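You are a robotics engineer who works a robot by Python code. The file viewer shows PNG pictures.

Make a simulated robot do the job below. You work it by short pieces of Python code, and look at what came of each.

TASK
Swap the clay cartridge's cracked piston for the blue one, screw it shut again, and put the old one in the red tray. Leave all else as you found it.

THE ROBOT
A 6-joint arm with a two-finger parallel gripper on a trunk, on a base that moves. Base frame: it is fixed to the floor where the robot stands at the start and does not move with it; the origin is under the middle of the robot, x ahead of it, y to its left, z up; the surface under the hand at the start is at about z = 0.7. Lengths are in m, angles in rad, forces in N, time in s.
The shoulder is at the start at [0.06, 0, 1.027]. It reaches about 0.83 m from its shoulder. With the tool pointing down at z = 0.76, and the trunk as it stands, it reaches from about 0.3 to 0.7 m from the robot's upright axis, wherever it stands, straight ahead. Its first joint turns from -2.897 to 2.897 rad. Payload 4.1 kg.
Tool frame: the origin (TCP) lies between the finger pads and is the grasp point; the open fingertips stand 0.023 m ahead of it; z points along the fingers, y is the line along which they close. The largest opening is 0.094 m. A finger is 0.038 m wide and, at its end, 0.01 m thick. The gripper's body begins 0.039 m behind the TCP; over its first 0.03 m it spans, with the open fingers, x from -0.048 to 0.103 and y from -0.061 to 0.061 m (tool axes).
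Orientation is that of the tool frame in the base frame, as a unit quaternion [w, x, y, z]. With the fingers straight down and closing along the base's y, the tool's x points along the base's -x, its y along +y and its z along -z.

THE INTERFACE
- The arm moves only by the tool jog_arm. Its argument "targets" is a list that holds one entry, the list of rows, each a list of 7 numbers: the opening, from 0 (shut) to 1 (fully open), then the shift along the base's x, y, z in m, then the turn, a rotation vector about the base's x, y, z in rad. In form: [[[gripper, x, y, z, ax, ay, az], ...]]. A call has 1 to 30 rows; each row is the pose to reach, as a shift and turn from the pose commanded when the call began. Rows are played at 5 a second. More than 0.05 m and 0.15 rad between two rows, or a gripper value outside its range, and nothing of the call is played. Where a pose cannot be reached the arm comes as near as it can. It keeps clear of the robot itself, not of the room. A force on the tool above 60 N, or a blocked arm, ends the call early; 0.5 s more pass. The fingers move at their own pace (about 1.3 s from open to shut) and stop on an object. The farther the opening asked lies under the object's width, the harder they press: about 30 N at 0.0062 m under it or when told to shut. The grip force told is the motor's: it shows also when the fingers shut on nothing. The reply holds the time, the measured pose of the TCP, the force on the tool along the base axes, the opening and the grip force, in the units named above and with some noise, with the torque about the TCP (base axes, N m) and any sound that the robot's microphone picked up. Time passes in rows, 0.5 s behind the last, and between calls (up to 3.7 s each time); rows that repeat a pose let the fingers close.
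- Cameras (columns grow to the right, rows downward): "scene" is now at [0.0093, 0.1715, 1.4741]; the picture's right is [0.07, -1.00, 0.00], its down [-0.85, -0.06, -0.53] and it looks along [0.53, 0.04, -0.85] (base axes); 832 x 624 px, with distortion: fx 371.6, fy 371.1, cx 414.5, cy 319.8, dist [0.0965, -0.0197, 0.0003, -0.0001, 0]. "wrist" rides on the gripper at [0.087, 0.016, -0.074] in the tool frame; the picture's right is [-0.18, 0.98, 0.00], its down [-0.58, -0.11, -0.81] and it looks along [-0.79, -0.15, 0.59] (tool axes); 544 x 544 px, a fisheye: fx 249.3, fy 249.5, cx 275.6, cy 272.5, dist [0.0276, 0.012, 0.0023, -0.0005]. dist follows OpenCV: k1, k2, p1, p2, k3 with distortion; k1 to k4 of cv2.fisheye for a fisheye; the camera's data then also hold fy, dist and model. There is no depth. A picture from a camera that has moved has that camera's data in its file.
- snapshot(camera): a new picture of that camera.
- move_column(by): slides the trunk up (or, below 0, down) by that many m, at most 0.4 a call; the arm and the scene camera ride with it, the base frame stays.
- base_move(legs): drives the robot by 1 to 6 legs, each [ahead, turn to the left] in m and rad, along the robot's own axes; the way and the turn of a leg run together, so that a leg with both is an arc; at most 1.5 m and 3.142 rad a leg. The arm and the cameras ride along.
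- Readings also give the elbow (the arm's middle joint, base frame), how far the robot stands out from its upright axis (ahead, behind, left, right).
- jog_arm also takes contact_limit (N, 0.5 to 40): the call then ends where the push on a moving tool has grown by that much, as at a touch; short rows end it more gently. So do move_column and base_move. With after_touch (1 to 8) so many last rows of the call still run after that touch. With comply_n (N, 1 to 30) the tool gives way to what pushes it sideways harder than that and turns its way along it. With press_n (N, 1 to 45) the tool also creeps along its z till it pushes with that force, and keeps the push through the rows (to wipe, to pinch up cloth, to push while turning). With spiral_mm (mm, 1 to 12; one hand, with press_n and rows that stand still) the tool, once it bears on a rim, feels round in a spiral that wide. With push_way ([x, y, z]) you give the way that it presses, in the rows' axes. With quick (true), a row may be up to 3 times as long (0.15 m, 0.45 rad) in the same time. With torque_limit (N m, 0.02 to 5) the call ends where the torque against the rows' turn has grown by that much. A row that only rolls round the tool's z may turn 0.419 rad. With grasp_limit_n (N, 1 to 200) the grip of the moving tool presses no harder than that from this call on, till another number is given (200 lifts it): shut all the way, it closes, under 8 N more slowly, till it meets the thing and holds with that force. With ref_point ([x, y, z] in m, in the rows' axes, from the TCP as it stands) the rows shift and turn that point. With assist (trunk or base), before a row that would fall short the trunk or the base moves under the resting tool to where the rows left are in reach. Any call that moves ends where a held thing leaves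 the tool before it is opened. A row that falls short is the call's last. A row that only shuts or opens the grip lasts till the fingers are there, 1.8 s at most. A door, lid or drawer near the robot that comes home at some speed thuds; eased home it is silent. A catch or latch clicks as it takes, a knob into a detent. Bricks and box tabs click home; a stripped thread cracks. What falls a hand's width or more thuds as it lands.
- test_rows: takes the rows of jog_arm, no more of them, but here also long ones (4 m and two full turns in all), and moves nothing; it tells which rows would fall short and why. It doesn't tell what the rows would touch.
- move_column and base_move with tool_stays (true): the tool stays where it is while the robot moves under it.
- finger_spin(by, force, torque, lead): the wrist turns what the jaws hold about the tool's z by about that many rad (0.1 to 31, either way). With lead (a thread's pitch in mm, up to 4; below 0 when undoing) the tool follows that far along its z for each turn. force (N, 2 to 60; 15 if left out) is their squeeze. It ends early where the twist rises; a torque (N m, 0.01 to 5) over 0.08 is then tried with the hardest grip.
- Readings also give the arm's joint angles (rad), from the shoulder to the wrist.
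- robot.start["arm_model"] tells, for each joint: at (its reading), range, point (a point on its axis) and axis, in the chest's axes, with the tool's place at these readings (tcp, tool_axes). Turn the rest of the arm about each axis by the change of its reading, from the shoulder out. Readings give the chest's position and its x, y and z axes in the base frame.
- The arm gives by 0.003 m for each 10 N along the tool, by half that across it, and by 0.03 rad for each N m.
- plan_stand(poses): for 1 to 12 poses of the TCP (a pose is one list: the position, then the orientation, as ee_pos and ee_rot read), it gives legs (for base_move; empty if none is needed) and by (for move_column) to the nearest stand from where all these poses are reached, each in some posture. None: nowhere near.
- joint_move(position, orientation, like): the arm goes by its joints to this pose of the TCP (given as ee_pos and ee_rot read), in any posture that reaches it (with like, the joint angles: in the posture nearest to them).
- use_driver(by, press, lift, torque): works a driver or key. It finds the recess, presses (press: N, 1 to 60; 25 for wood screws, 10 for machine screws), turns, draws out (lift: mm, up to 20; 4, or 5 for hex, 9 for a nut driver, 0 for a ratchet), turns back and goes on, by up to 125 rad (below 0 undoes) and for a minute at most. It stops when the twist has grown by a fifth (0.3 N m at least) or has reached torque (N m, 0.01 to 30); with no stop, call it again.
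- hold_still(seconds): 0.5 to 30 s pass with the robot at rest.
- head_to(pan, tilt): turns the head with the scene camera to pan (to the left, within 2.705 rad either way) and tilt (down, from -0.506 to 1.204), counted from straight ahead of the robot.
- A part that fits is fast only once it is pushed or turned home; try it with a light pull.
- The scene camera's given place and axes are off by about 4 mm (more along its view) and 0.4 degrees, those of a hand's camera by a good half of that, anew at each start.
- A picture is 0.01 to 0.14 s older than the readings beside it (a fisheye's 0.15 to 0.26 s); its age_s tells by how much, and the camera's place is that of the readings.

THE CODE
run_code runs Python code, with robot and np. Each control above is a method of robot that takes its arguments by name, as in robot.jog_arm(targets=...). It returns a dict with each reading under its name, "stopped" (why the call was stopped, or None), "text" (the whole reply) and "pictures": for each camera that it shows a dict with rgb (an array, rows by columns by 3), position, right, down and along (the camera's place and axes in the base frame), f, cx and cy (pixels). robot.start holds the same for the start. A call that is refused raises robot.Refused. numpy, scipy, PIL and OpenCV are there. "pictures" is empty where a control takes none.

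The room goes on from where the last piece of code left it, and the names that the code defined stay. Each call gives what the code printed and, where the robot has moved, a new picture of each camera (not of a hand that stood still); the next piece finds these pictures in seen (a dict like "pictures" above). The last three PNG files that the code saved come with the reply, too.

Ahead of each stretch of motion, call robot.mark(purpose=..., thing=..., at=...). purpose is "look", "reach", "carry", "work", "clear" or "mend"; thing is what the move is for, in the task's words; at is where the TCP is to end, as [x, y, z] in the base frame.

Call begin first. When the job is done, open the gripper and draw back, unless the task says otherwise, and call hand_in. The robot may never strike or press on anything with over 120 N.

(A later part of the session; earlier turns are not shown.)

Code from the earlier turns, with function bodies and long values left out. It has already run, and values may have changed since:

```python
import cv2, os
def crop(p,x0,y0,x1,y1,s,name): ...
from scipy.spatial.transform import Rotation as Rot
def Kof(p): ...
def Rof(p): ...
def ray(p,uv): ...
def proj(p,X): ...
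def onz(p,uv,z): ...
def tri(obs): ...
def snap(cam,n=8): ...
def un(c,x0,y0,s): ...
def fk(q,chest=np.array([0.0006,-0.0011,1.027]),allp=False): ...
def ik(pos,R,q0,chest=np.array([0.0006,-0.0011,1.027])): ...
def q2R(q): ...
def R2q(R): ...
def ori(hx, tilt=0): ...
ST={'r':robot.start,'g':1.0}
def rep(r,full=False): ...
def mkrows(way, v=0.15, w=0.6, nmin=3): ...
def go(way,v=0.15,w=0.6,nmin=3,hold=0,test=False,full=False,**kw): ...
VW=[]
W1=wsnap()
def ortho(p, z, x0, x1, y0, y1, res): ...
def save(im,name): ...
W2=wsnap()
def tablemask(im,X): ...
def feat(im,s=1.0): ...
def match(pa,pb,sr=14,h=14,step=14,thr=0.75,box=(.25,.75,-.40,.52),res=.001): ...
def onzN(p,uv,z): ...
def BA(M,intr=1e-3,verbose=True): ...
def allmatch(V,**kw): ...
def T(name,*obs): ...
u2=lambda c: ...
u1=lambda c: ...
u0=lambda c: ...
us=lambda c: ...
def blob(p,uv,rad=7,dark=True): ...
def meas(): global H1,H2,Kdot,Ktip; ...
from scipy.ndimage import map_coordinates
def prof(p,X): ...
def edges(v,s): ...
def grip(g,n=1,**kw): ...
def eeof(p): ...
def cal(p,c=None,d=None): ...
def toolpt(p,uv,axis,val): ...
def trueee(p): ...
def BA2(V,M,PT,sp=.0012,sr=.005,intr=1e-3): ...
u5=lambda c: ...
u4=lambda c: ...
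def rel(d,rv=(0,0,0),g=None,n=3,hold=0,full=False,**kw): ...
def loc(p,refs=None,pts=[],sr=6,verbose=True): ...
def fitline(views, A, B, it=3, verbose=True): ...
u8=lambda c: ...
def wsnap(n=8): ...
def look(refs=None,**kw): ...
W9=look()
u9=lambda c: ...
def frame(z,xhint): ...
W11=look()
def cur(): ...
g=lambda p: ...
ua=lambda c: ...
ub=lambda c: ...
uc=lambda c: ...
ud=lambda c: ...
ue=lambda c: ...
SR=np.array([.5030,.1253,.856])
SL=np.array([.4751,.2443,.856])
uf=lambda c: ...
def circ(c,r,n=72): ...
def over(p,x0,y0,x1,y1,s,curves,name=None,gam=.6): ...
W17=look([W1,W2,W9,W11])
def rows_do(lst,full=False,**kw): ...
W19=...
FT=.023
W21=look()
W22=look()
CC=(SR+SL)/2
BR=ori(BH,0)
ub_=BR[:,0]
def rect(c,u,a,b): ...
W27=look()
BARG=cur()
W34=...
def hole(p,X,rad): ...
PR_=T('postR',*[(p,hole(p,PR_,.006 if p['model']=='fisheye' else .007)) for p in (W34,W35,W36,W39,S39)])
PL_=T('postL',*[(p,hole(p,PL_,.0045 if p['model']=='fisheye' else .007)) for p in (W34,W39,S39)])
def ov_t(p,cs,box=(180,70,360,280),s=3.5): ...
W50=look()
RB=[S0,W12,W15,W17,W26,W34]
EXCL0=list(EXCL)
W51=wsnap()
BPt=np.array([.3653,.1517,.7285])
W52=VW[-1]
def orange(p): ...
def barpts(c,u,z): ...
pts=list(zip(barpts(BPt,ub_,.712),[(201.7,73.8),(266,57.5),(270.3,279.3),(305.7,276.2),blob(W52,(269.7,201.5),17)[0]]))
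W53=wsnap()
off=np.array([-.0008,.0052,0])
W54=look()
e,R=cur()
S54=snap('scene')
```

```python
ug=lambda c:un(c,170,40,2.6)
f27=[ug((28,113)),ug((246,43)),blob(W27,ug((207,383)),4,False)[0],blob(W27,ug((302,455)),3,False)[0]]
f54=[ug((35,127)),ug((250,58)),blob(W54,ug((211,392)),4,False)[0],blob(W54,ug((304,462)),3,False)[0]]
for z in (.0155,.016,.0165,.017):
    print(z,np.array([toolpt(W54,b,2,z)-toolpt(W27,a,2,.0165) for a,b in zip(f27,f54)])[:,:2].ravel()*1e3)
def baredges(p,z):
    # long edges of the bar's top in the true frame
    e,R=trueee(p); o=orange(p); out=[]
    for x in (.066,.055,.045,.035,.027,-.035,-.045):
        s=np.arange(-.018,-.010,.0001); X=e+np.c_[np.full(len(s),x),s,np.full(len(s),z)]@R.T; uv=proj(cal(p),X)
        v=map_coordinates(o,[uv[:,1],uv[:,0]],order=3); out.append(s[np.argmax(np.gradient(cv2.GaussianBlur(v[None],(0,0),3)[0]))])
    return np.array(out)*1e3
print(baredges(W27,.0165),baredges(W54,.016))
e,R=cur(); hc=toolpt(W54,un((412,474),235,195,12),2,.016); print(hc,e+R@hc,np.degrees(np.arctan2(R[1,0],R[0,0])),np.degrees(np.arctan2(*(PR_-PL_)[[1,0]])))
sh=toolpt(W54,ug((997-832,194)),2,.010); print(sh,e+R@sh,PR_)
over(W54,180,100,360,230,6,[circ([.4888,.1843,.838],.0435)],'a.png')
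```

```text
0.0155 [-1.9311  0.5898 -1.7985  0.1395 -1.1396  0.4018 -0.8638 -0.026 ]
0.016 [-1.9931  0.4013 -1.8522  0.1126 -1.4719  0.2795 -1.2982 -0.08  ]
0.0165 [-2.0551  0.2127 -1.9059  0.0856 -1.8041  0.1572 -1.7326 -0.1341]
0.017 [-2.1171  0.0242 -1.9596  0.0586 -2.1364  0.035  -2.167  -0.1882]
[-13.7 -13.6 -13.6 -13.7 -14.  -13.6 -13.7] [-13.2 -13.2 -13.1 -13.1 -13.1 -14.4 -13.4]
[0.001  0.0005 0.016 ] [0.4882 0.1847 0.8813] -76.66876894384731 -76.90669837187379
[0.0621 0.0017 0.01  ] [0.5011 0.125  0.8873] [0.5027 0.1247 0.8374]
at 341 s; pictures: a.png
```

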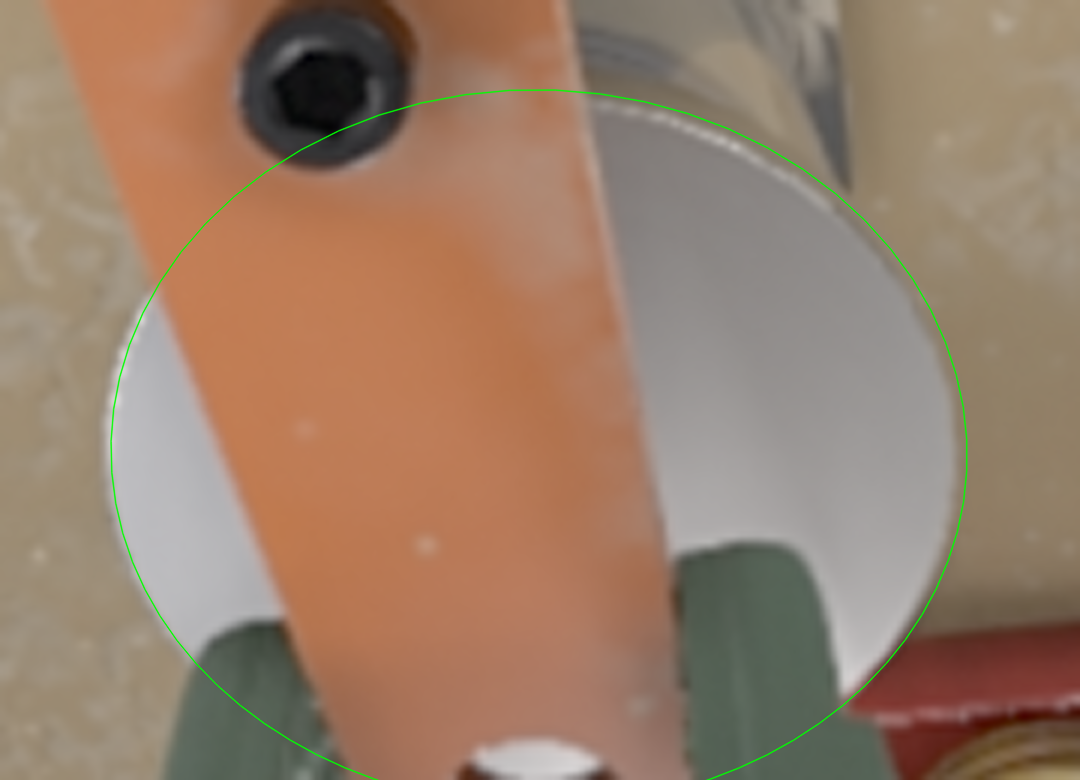

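```python
r=rows_do([[0,.001,-.0005,-.002]]+[[0,.001,-.0005,z] for z in np.linspace(-.004,-.035,12)],contact_limit=6)
W55=look(); e,R=cur(); S55=snap('scene'); print(e-BARG[0],Rot.from_matrix(R@BARG[1].T).as_rotvec())
save(np.hstack([over(p,170,40,330,320,3.6,[circ(PR_+[0,0,.0235],.0047),circ(PL_+[0,0,.0235],.0047),rect([.4888,.1843,.850],ub_,.075,.014)]) for p in (W27,W55)]),'a.png')
crop(S55,375,250,485,340,9,'c.png')
```

```text
t 344.0 pos [0.4889, 0.1887, 0.867] rot [-0.002, 0.785, -0.62, 0.0] F [0.6, -0.7, 0.4] T [0.0, 0.0, -0.01] gap 0.0276 gf 29.8 stop: stopped in row 13: the force on the tool changed by as much as was asked; the commanded pose now lies on the row's line, as far along as the tool got
  q [-0.417, 0.609, 0.0, 1.768, -0.002, 0.763, -1.386] chest [0.0007, 0.0001, 1.0274] {"joints allow a turn about the tool's z of": [4.363, -1.571], 'stopped in row 13': "the force on the tool changed by as much as was asked; the commanded pose now lies on the row's line, as far along as the tool got"}
loc 696 [-0.0003 -0.0026 -0.0014 -0.0003 -0.0006  0.0007] med px 0.08
true [0.4889 0.1848 0.8671] minus read [-0.     -0.0039  0.0001] minus fk [ 0.0002 -0.0047 -0.0007] rot [-0.0034  0.0024 -0.0015]
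[ 0.0004 -0.0005  0.0006] [ 0.0027  0.0008 -0.0004]
at 344 s; pictures: scene, wrist, a.png, c.png
```

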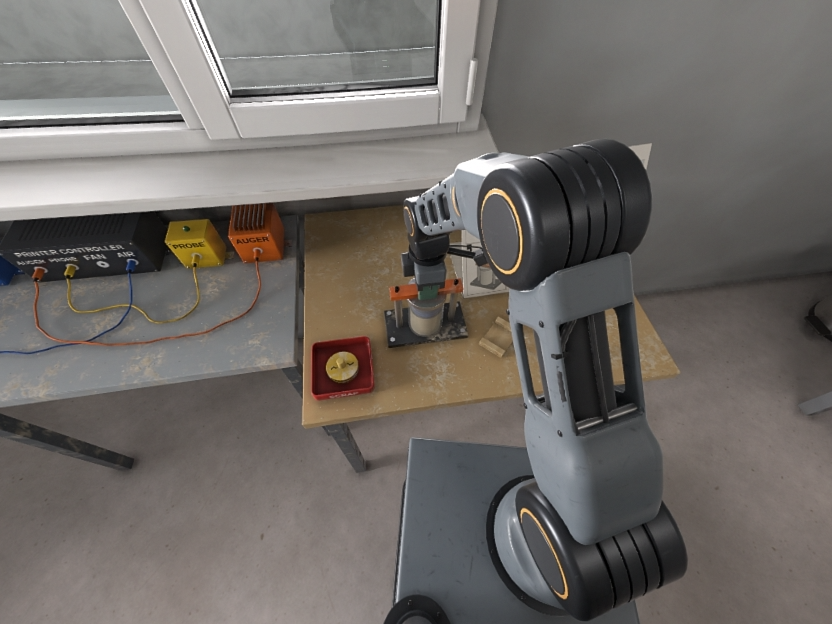

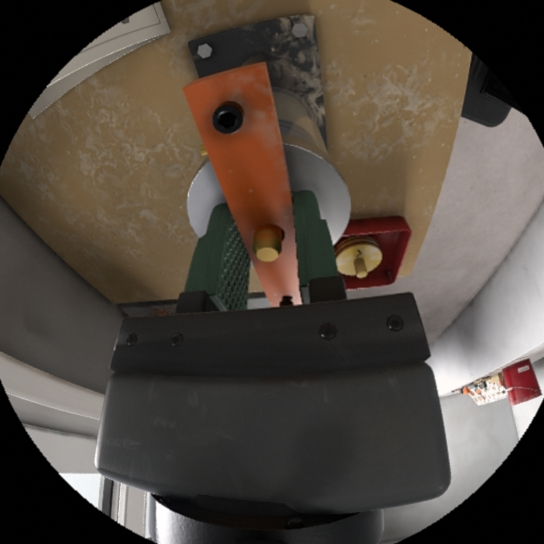

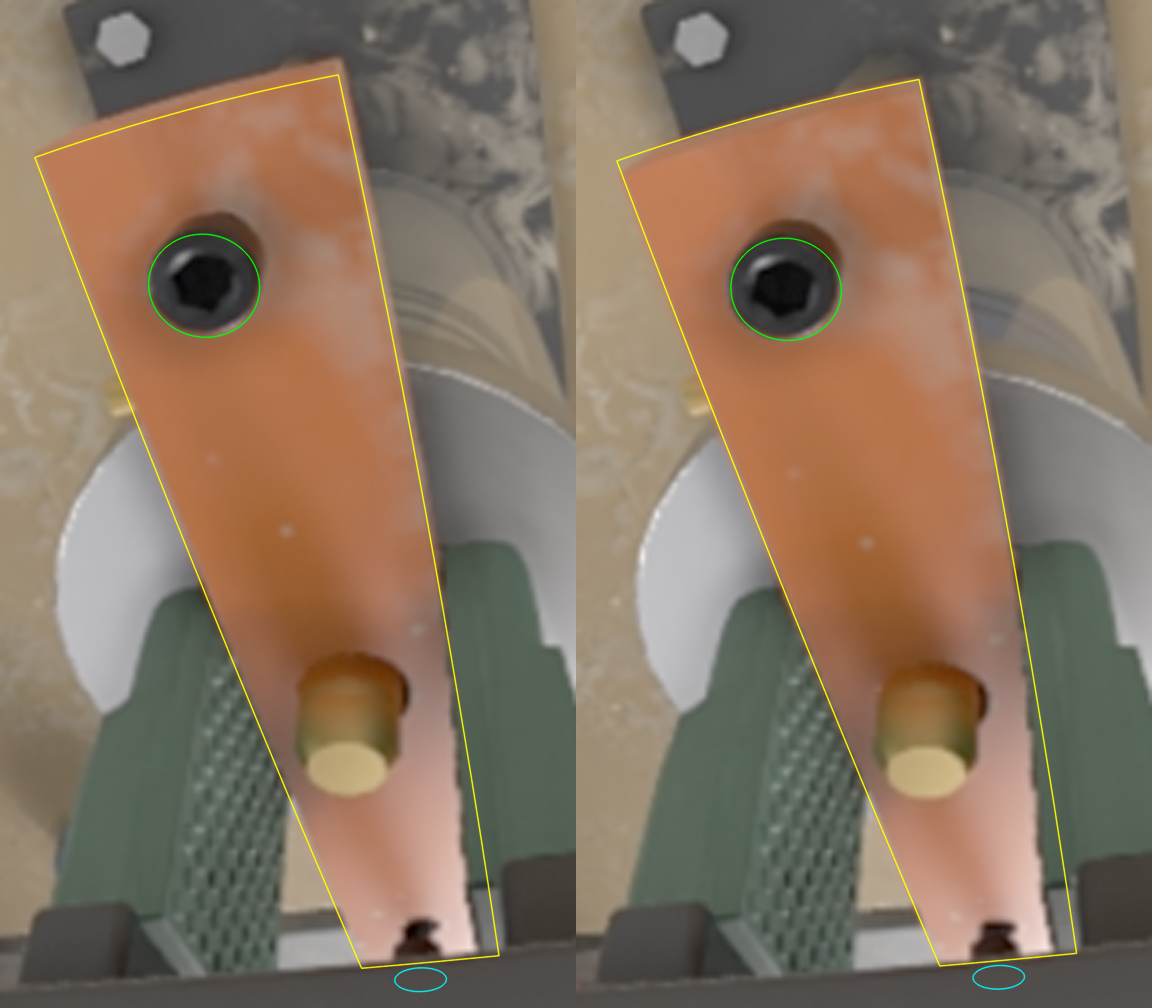

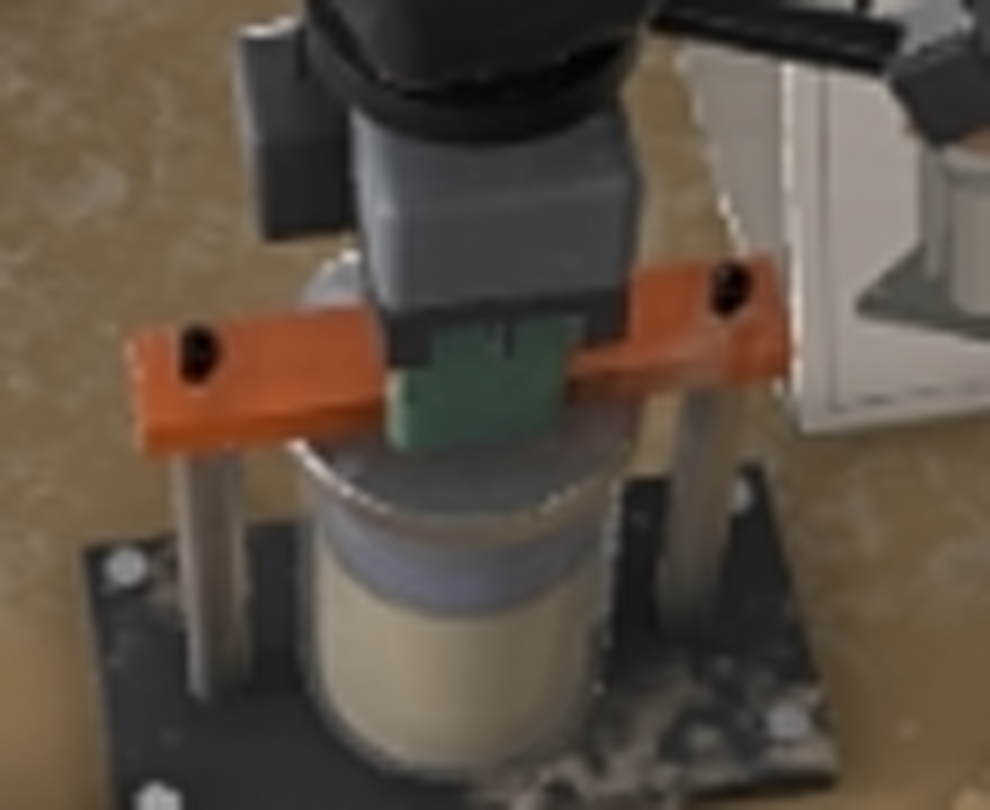

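```python
e,R=cur()
r=rows_do([[0,.0005,-.0008,0]])
robot.mark(purpose='clear',thing='orange bar with both screws',at=list(e+[0,0,.03]))
grip(.42)
W56=look(); e,R=cur()
TR=ori(-50,0)
robot.mark(purpose='reach',thing='right screw of the cartridge',at=[SR[0],SR[1],.882])
r=go([(e+[0,0,.028],BR,.4),((.497,.15,.903),ori(-62,0),.28),((SR[0],SR[1],.894),TR,.22)],v=.08)
W57=look(); e,R=cur(); print(e+R@[0,0,FT]-SR,R[:,2])
over(W57,235,175,315,255,12,[circ(PR_+[0,0,.0235],.0045),circ(PR_+[0,0,.0175],.0045),circ(PR_+[0,0,.0125],.0035)],'a.png')
over(W56,170,40,330,320,3.6,[circ(PR_+[0,0,.0235],.0047),rect([.4888,.1843,.850],ub_,.075,.014)],'b.png')
```

```text
t 344.3 pos [0.4889, 0.1887, 0.867] rot [-0.002, 0.785, -0.62, 0.0] F [0.5, -0.2, 0.4] T [0.02, 0.01, -0.03] gap 0.0276 gf 30.0 stop: None
  q [-0.417, 0.609, 0.0, 1.768, -0.002, 0.763, -1.386] chest [0.0007, 0.0001, 1.0274] {"joints allow a turn about the tool's z of": [4.363, -1.571]}
t 345.3 pos [0.4881, 0.1877, 0.8666] rot [-0.002, 0.785, -0.62, 0.0] F [-0.2, 0.3, 0.6] T [0.0, -0.03, 0.03] gap 0.0396 gf 0.0 stop: None
  q [-0.415, 0.609, 0.0, 1.77, -0.002, 0.763, -1.388] chest [0.0007, 0.0001, 1.0274] {'mean force': [0.21, -0.01, -0.01], "joints allow a turn about the tool's z of": [4.363, -1.571]}
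loc 661 [-0.0006 -0.0019 -0.0021  0.001   0.001  -0.0004] med px 0.07
true [0.4889 0.1839 0.8669] minus read [ 0.0008 -0.0038  0.0003] minus fk [ 0.0005 -0.0044 -0.0003] rot [-0.0035  0.0032 -0.0015]
t 347.2 pos [0.502, 0.1288, 0.8925] rot [-0.003, 0.906, -0.423, -0.002] F [0.6, -0.1, -0.7] T [0.01, 0.01, -0.03] gap 0.0207 gf 0.0 stop: None
  q [-0.283, 0.539, 0.0, 1.791, 0.009, 0.81, -1.991] chest [0.0008, -0.0, 1.0274] {"joints allow a turn about the tool's z of": [4.887, -1.047]}
loc 887 [-0.0011  0.0001  0.0004 -0.001   0.0014 -0.0194] med px 0.06
true [0.503  0.1275 0.8948] minus read [ 0.001  -0.0013  0.0023] minus fk [-0.0002 -0.0024  0.0006] rot [-0.0021 -0.0004 -0.0189]
[-0.0001  0.0024  0.0158] [-0.0006  0.0051 -1.    ]
at 347 s; pictures: scene, wrist, a.png, b.png
```

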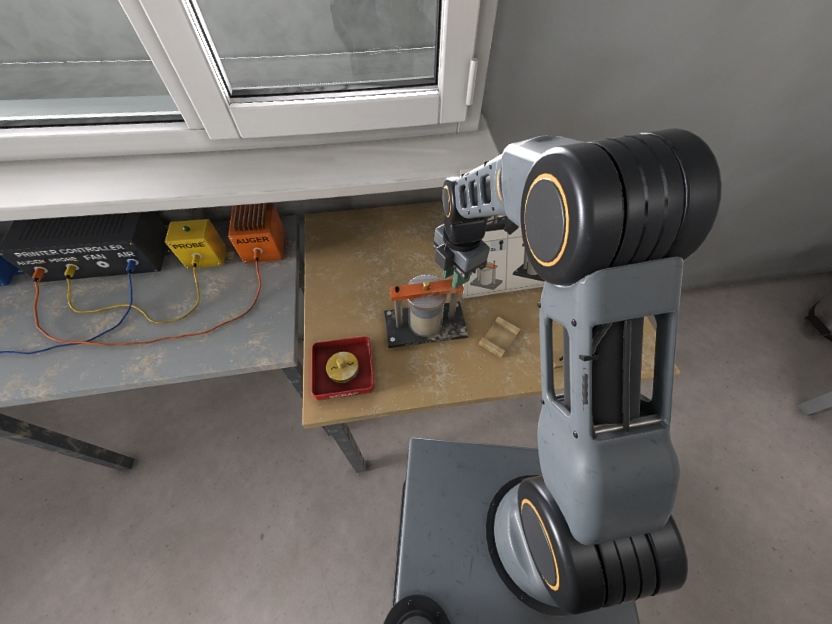

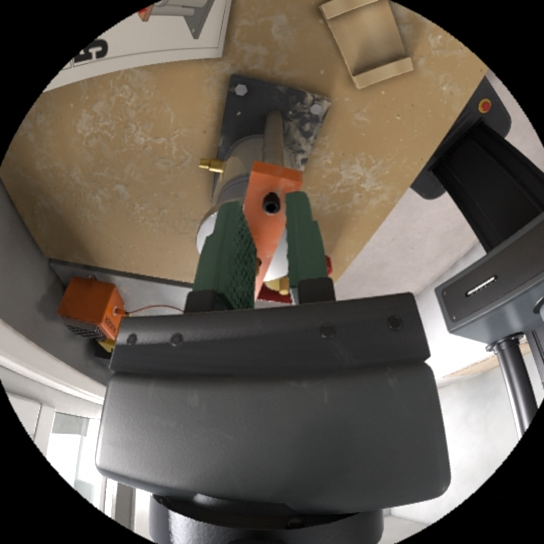

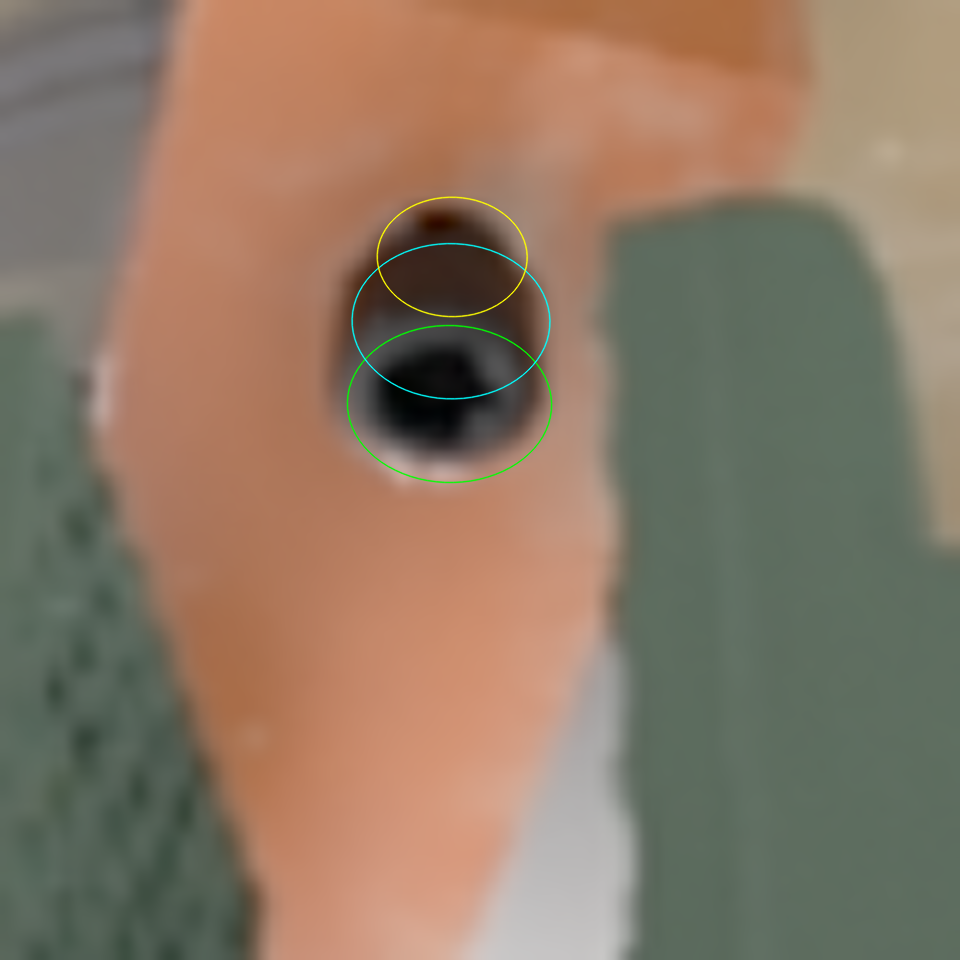

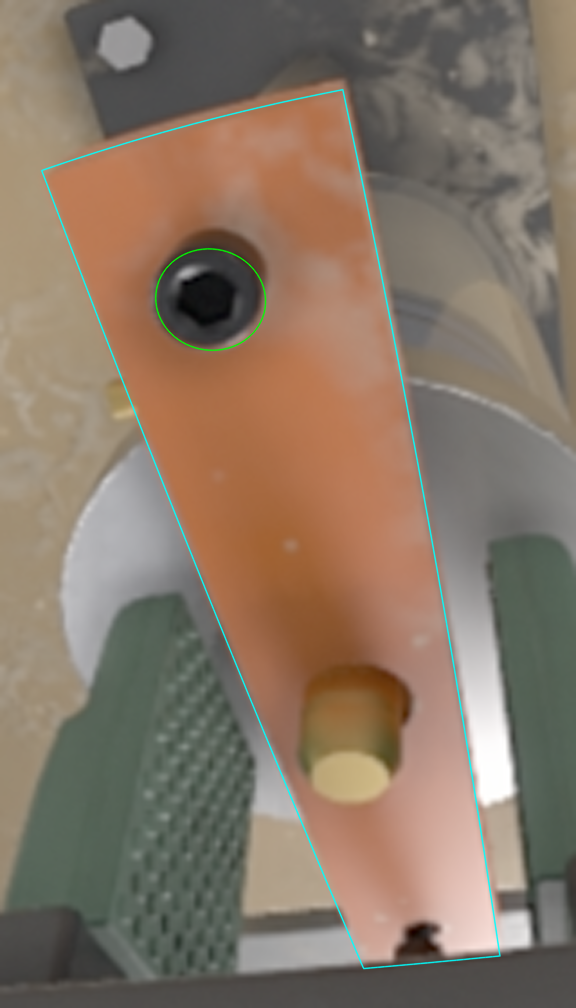

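```python
r=go([((.5032,.1250,.888),TR,.2),((.5032,.1250,.8822),TR,.19)],v=.03,contact_limit=3)
W58=look(); e,R=cur(); print(e+R@[0,0,FT]-SR,R[:,2])
robot.mark(purpose='work',thing='right screw of the cartridge',at=[SR[0],SR[1],.877])
if np.linalg.norm((e+R@[0,0,FT]-SR)[:2])<.0013:
    r=rep(robot.finger_spin(by=31,force=15,lead=1.0),True)
W59=look(); e,R=cur(); print(e+R@[0,0,FT]-SR,R[:,2])
over(W59,235,185,315,265,12,[circ(SR,.0045),circ(SR-[0,0,.006],.0045)],'a.png')
```

```text
t 348.5 pos [0.503, 0.1281, 0.8819] rot [0.0, 0.91, -0.415, 0.0] F [-0.3, 0.3, -0.4] T [-0.01, 0.01, 0.03] gap 0.0177 gf 0.1 stop: None
  q [-0.281, 0.564, 0.0, 1.794, 0.0, 0.782, -2.005] chest [0.0007, 0.0001, 1.0274] {"joints allow a turn about the tool's z of": [4.887, -0.873]}
loc 885 [ 0.0003 -0.0024  0.     -0.0005  0.0014  0.0006] med px 0.06
true [0.504  0.1242 0.8823] minus read [ 0.001  -0.0039  0.0004] minus fk [ 0.0002 -0.0039  0.0004] rot [-0.001   0.0004  0.0009]
[ 0.001  -0.0011  0.0033] [-0.0004 -0.001  -1.    ]
loc 889 [ 0.0003 -0.0024  0.     -0.0004  0.0014  0.0006] med px 0.06
true [0.504  0.1242 0.8823] minus read [ 0.001  -0.0039  0.0004] minus fk [ 0.0002 -0.0039  0.0004] rot [-0.0009  0.0005  0.0009]
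[ 0.001  -0.0012  0.0033] [-0.0005 -0.0009 -1.    ]
at 349 s; pictures: scene, wrist, a.png
```

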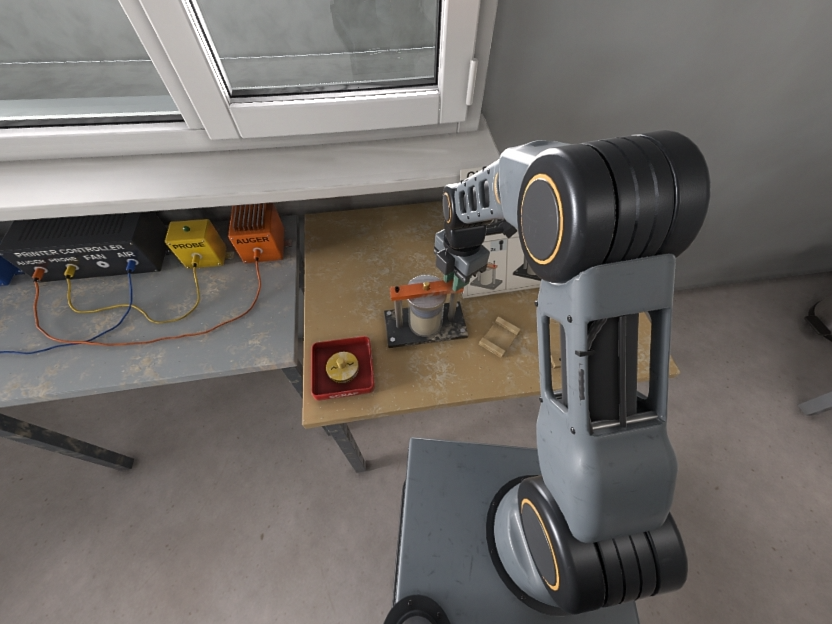

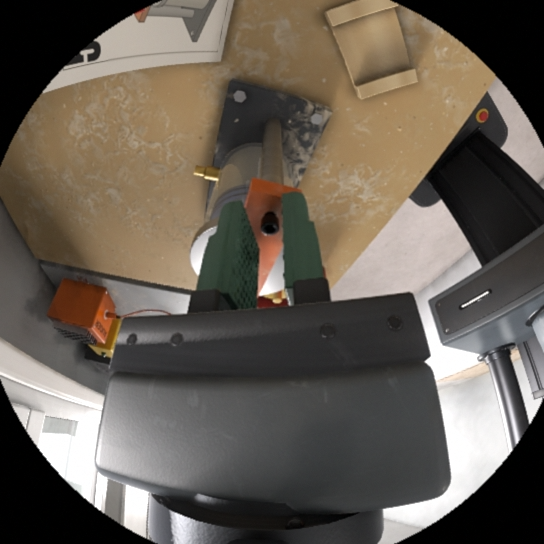

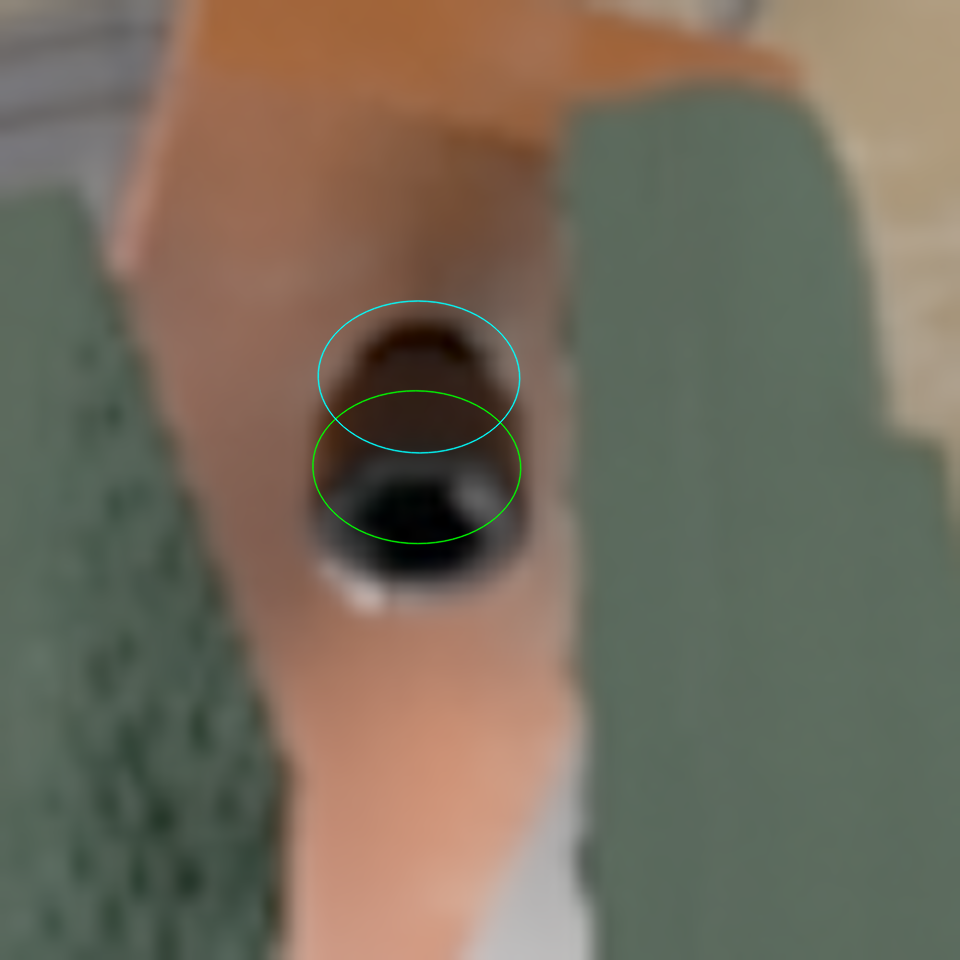

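```python
r=rows_do([[.17,-.0005,.0006,-.0003]])
r=rep(robot.finger_spin(by=31,force=15,lead=1.0),True)
W59=look(); e,R=cur(); print(e+R@[0,0,FT]-SR,R[:,2])
over(W59,235,185,315,265,12,[circ(SR,.0045),circ(SR-[0,0,.006],.0045)],'a.png')
```

```text
t 348.9 pos [0.503, 0.1281, 0.8819] rot [0.0, 0.91, -0.415, 0.001] F [0.0, 0.6, -0.7] T [-0.02, -0.01, 0.02] gap 0.0177 gf 0.0 stop: None
  q [-0.281, 0.564, 0.0, 1.794, 0.0, 0.782, -2.005] chest [0.0007, 0.0001, 1.0274] {"joints allow a turn about the tool's z of": [4.887, -0.873]}
time_s: 408.5
ee_pos: [0.5034, 0.1281, 0.8746]
ee_rot: [-0.001, 0.908, 0.418, 0.0]
ft_force: [-0.5, 0.1, 1.2]
mean force: [0.01, -0.31, 0.24]
torque: [0.01, 0.02, 0.0]
finger_gap: 0.0156
gripper_force: 0.1
joint angles: [-0.281, 0.578, 0.0, 1.794, 0.002, 0.77, 2.559]
elbow: [0.2529, 0.0548, 1.2698]
trunk travel left (down, up): [-0.457, 0.133]
robot x, y, heading: [0.0013, 0.0027, -0.006]
stands out: [0.6, 0.255, 0.282, 0.268]
chest position: [0.0007, 0.0001, 1.0274]
chest axes: [[1.0, -0.0009, 0.0], [0.0009, 1.0, -0.0001], [0.0, 0.0001, 1.0]]
head pan, tilt: [0.072, 1.012]
fingers rolled: 29.671
strokes: 10
loc 713 [-0.0015 -0.002  -0.002  -0.0012 -0.0014 -0.0012] med px 0.06
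true [0.5036 0.1254 0.8749] minus read [ 0.0002 -0.0027  0.0003] minus fk [-0.0001 -0.003  -0.0005] rot [-0.0028 -0.0012 -0.0014]
[ 0.0006  0.0001 -0.0041] [ 0.0003 -0.001  -1.    ]
at 409 s; pictures: scene, wrist, a.png
```

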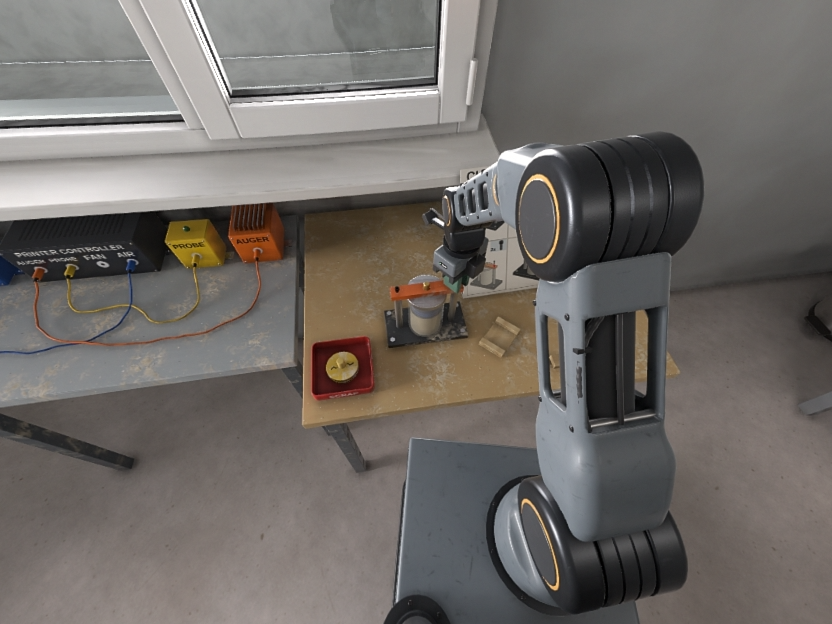

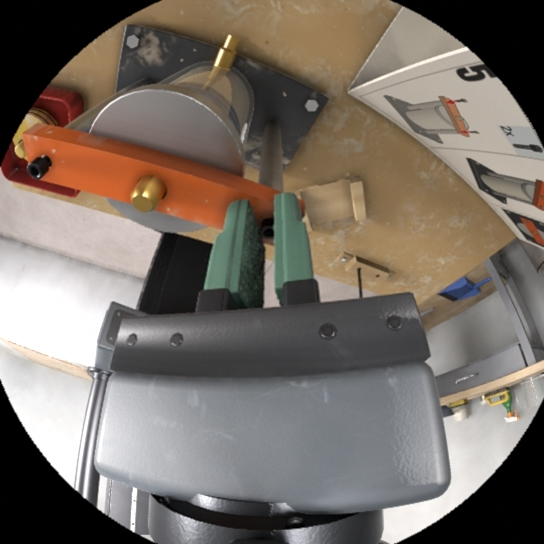

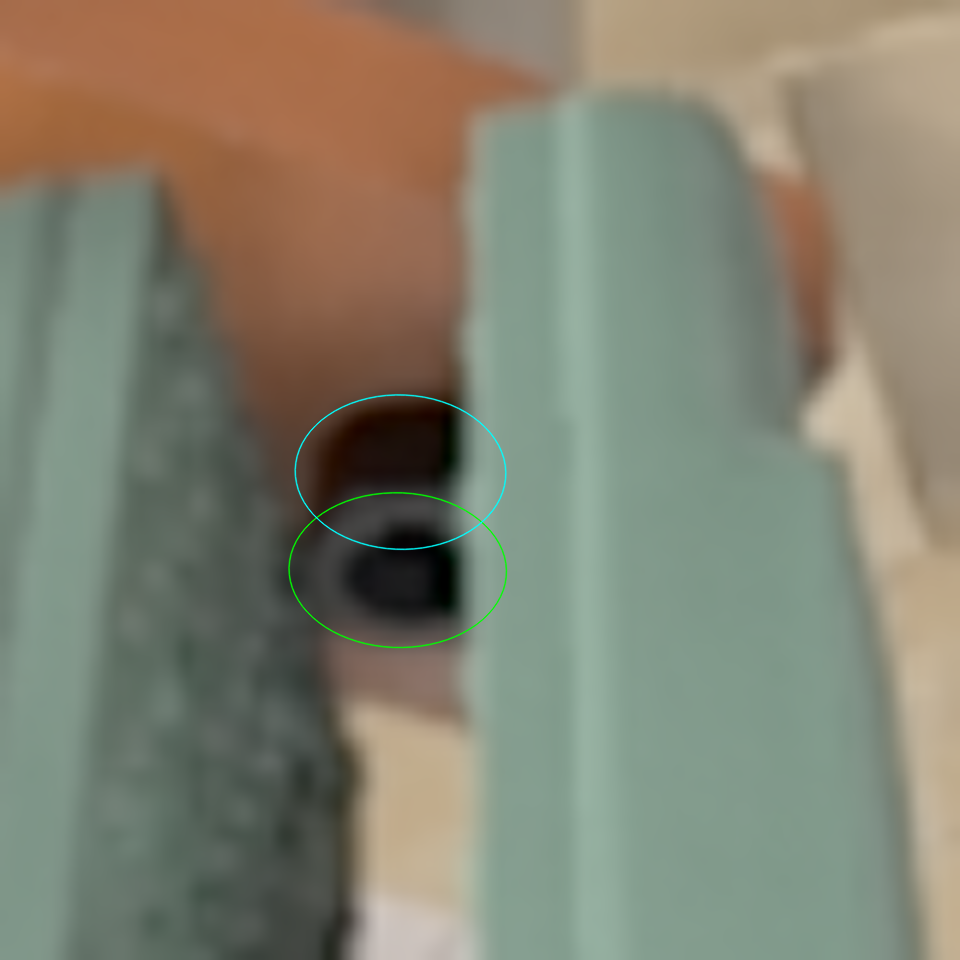

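```python
e,R=cur(); TL=ori(-130,0)
robot.mark(purpose='reach',thing='left screw of the cartridge',at=[SL[0],SL[1],.882])
r=go([(e+[0,0,.02],R,.19),((.489,.186,.905),ori(-225,0),.21),((SL[0],SL[1]+.0005,.899),ori(-140,0),.21),((SL[0],SL[1]+.0005,.890),TL,.21)],v=.08,w=.7)
W60=look(); e,R=cur(); print(e+R@[0,0,FT]-SL,R[:,2])
over(W60,235,175,315,255,12,[circ(SL+[0,0,.0045],.0045),circ(SL-[0,0,.0015],.0045),circ(SL-[0,0,.006],.0035)],'a.png')
```

```text
t 414.2 pos [0.4746, 0.2487, 0.8905] rot [-0.003, -0.42, 0.907, 0.0] F [-1.0, 0.2, 0.1] T [-0.03, -0.04, 0.02] gap 0.0185 gf 0.0 stop: None
  q [-0.539, 0.606, 0.0, 1.689, 0.0, 0.852, -0.328] chest [0.0006, 0.0001, 1.0274] {"joints allow a turn about the tool's z of": [3.316, -2.618]}
loc 167 [-0.0013 -0.0042  0.0003 -0.0017  0.0034  0.0014] med px 0.08
true [0.4749 0.2427 0.891 ] minus read [ 0.0003 -0.006   0.0005] minus fk [-0.0003 -0.0053  0.0006] rot [-0.0004  0.0011  0.0005]
[-0.0004 -0.0017  0.012 ] [-0.0065 -0.003  -1.    ]
at 414 s; pictures: scene, wrist, a.png
```

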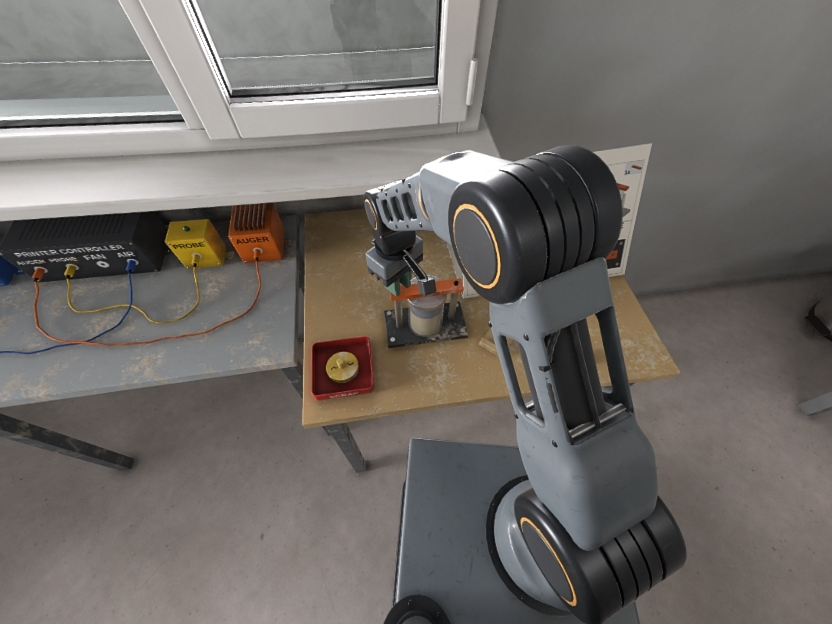

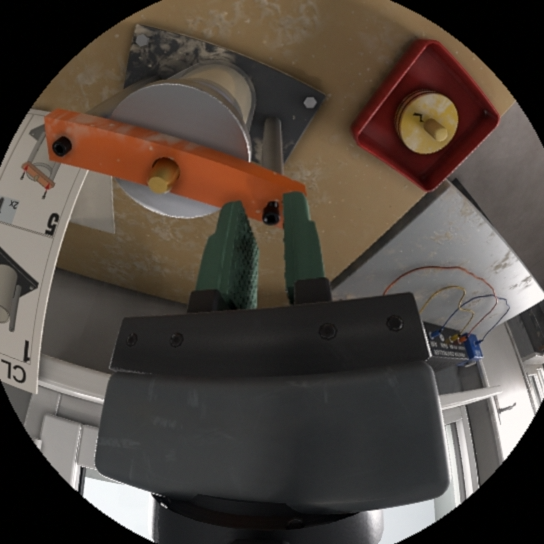

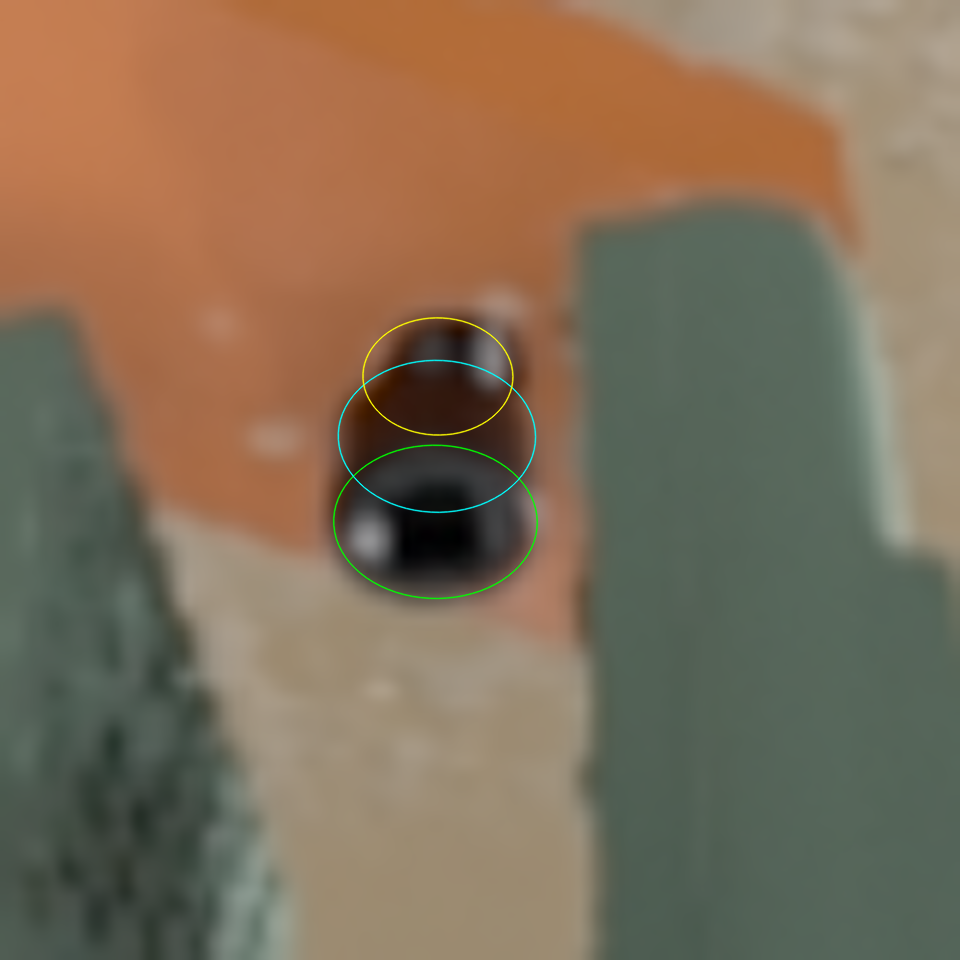

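```python
r=go([((SL[0],SL[1],.886),TL,.19),((SL[0],SL[1],.8828),TL,.18)],v=.03,contact_limit=3)
W61=look(); e,R=cur(); print(e+R@[0,0,FT]-SL,R[:,2])
robot.mark(purpose='work',thing='left screw of the cartridge',at=[SL[0],SL[1],.877])
if np.linalg.norm((e+R@[0,0,FT]-SL)[:2])<.0018:
    r=rep(robot.finger_spin(by=31,force=15,lead=1.0),True)
W62=look(); e,R=cur(); print(e+R@[0,0,FT]-SL,R[:,2])
over(W62,235,185,315,265,12,[circ(SL,.0045),circ(SL-[0,0,.006],.0045)],'a.png')
```

```text
t 415.3 pos [0.4749, 0.2498, 0.8834] rot [0.003, -0.423, 0.906, 0.002] F [0.0, -0.2, 0.1] T [-0.02, 0.0, -0.02] gap 0.0185 gf 0.0 stop: None
  q [-0.541, 0.618, 0.0, 1.698, 0.005, 0.82, -0.339] chest [0.0008, 0.0001, 1.0274] {"joints allow a turn about the tool's z of": [3.316, -2.618]}
loc 145 [-0.0004 -0.0028  0.0009 -0.006   0.0012  0.0004] med px 0.08
true [0.4746 0.2444 0.8837] minus read [-0.0003 -0.0054  0.0003] minus fk [-0.0004 -0.0052  0.0015] rot [-0.0049  0.0007  0.0019]
[-0.0004  0.0002  0.0047] [ 0.003   0.0013 -1.    ]
time_s: 474.9
ee_pos: [0.4756, 0.2485, 0.8783]
ee_rot: [0.002, 0.871, 0.491, 0.002]
ft_force: [0.4, 0.3, -0.3]
mean force: [-0.09, -0.26, -0.3]
torque: [-0.02, 0.01, -0.03]
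finger_gap: 0.0157
gripper_force: 0.1
joint angles: [-0.543, 0.625, 0.0, 1.698, -0.005, 0.815, 2.66]
elbow: [0.2431, 0.1082, 1.2607]
trunk travel left (down, up): [-0.457, 0.133]
robot x, y, heading: [0.0013, 0.0027, -0.006]
stands out: [0.56, 0.255, 0.342, 0.268]
chest position: [0.0007, 0.0001, 1.0274]
chest axes: [[1.0, -0.0009, 0.0], [0.0009, 1.0, -0.0001], [0.0, 0.0001, 1.0]]
head pan, tilt: [0.072, 1.012]
fingers rolled: 28.1
strokes: 10
loc 458 [-0.0012 -0.0032 -0.0002 -0.0008 -0.0019 -0.0004] med px 0.08
true [0.4754 0.2451 0.8783] minus read [-0.0002 -0.0034  0.    ] minus fk [ 0.0006 -0.0043 -0.0004] rot [-0.0014 -0.0014  0.0007]
[ 0.0004  0.0008 -0.0007] [ 0.0068 -0.0029 -1.    ]
at 475 s; pictures: scene, wrist, a.png
```

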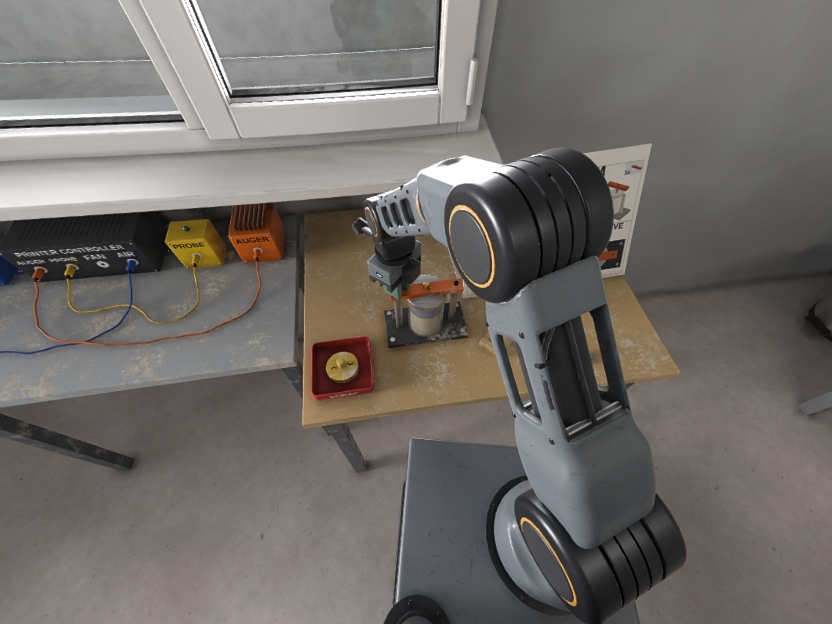

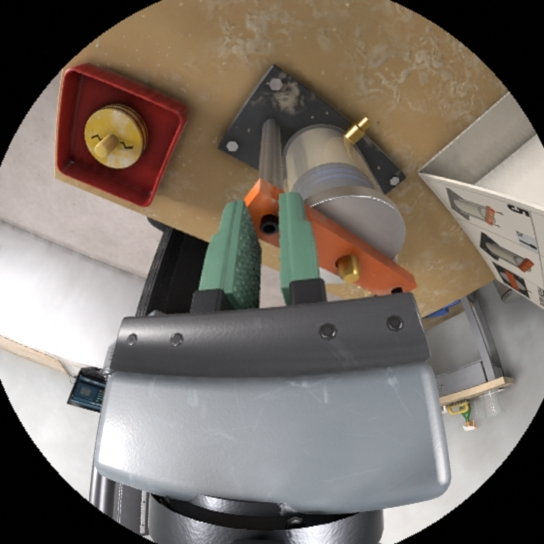

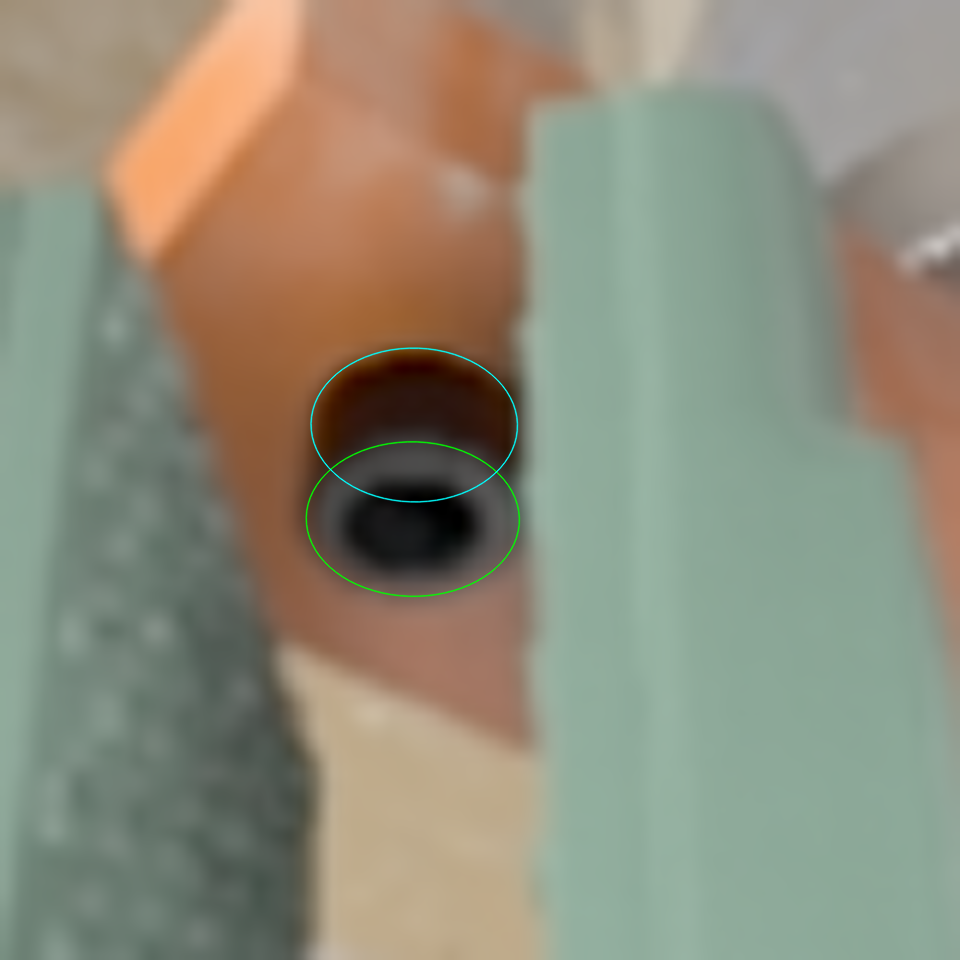

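```python
RK=[W1,W2,W9,W11,W17]
loc(W19,RK)
A,B=fitline([(W19,[.25,.35,.45]),(W21,[.4,.55,.7,.85]),(W22,[.35,.5,.65,.8]),(S55,[.4,.55,.7])],[.4186,-.119,.700],[.4035,-.119,.7905]); print(A,B)
kd=(A-B)/np.linalg.norm(A-B); GR=frame(kd,[-1,0,0]); GP=A-kd*.076
e,R=cur()
robot.mark(purpose='reach',thing='hex key',at=list(GP))
way=[(e+[0,0,.025],R,.2),((.44,.17,.915),ori(-265,0),.3),((.41,0,.89),ori(-205,-4),.4),(GP-kd*.07+[0,0,0],GR,.4),(GP-kd*.046+[0,-.005,0],GR,.4)]
go(way,v=.13,w=.7,test=True)
r=go(way,v=.13,w=.7)
W63=look(RK); S63=snap('scene'); e,R=cur()
A,B=fitline([(W19,[.25,.35,.45]),(W63,[.28,.36,.44]),(W21,[.4,.55,.7,.85]),(W22,[.35,.5,.65,.8])],A,B,verbose=False); print(A,B,(A-e)@R,(B-e)@R)
over(W63,210,110,330,250,7,[np.linspace(A,B,10),np.linspace(B,B+GR[:,0]*.035,10)],'a.png')
```

```text
loc 329 [-0.0011  0.0007  0.0002 -0.0021  0.0007  0.0004] med px 0.06
fisheye 0.25 w 5.20 c 1.20
fisheye 0.35 w 4.90 c 0.55
fisheye 0.45 w 5.10 c 0.25
fisheye 0.4 w 5.70 c 0.75
fisheye 0.55 w 5.60 c 0.20
fisheye 0.7 w 5.50 c -0.05
fisheye 0.85 w 5.50 c -0.55
fisheye 0.35 w 4.90 c 0.15
fisheye 0.5 w 4.90 c 0.15
fisheye 0.65 w 5.00 c 0.10
fisheye 0.8 w 4.80 c 0.20
radial 0.4 w 8.80 c -1.10
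radial 0.55 w 2.80 c -4.10
radial 0.7 w 3.80 c 3.10
[ 0.4167 -0.1212  0.7   ] [ 0.4084 -0.1158  0.7905]
21 every row is in reach
t 479.5 pos [0.4062, -0.1169, 0.8199] rot [0.043, -0.002, 0.999, -0.03] F [-1.0, 0.4, 0.1] T [0.04, -0.02, -0.04] gap 0.0378 gf 0.0 stop: None
  q [0.309, 0.471, 0.0, 2.244, -0.096, 0.325, -0.225] chest [0.0007, -0.0, 1.0274] {"joints allow a turn about the tool's z of": [3.142, -2.793]}
loc 357 [-0.      0.0012  0.0009 -0.0006 -0.0007 -0.0001] med px 0.05
true [ 0.4051 -0.1159  0.8221] minus read [-0.0011  0.001   0.0022] minus fk [-0.0012  0.0002  0.0006] rot [-0.0004 -0.003   0.0005]
[ 0.4187 -0.1195  0.7   ] [ 0.4072 -0.1173  0.7905] [-0.0027  0.0038  0.1228] [0.0008 0.0005 0.0317]
at 480 s; pictures: scene, wrist, a.png
```

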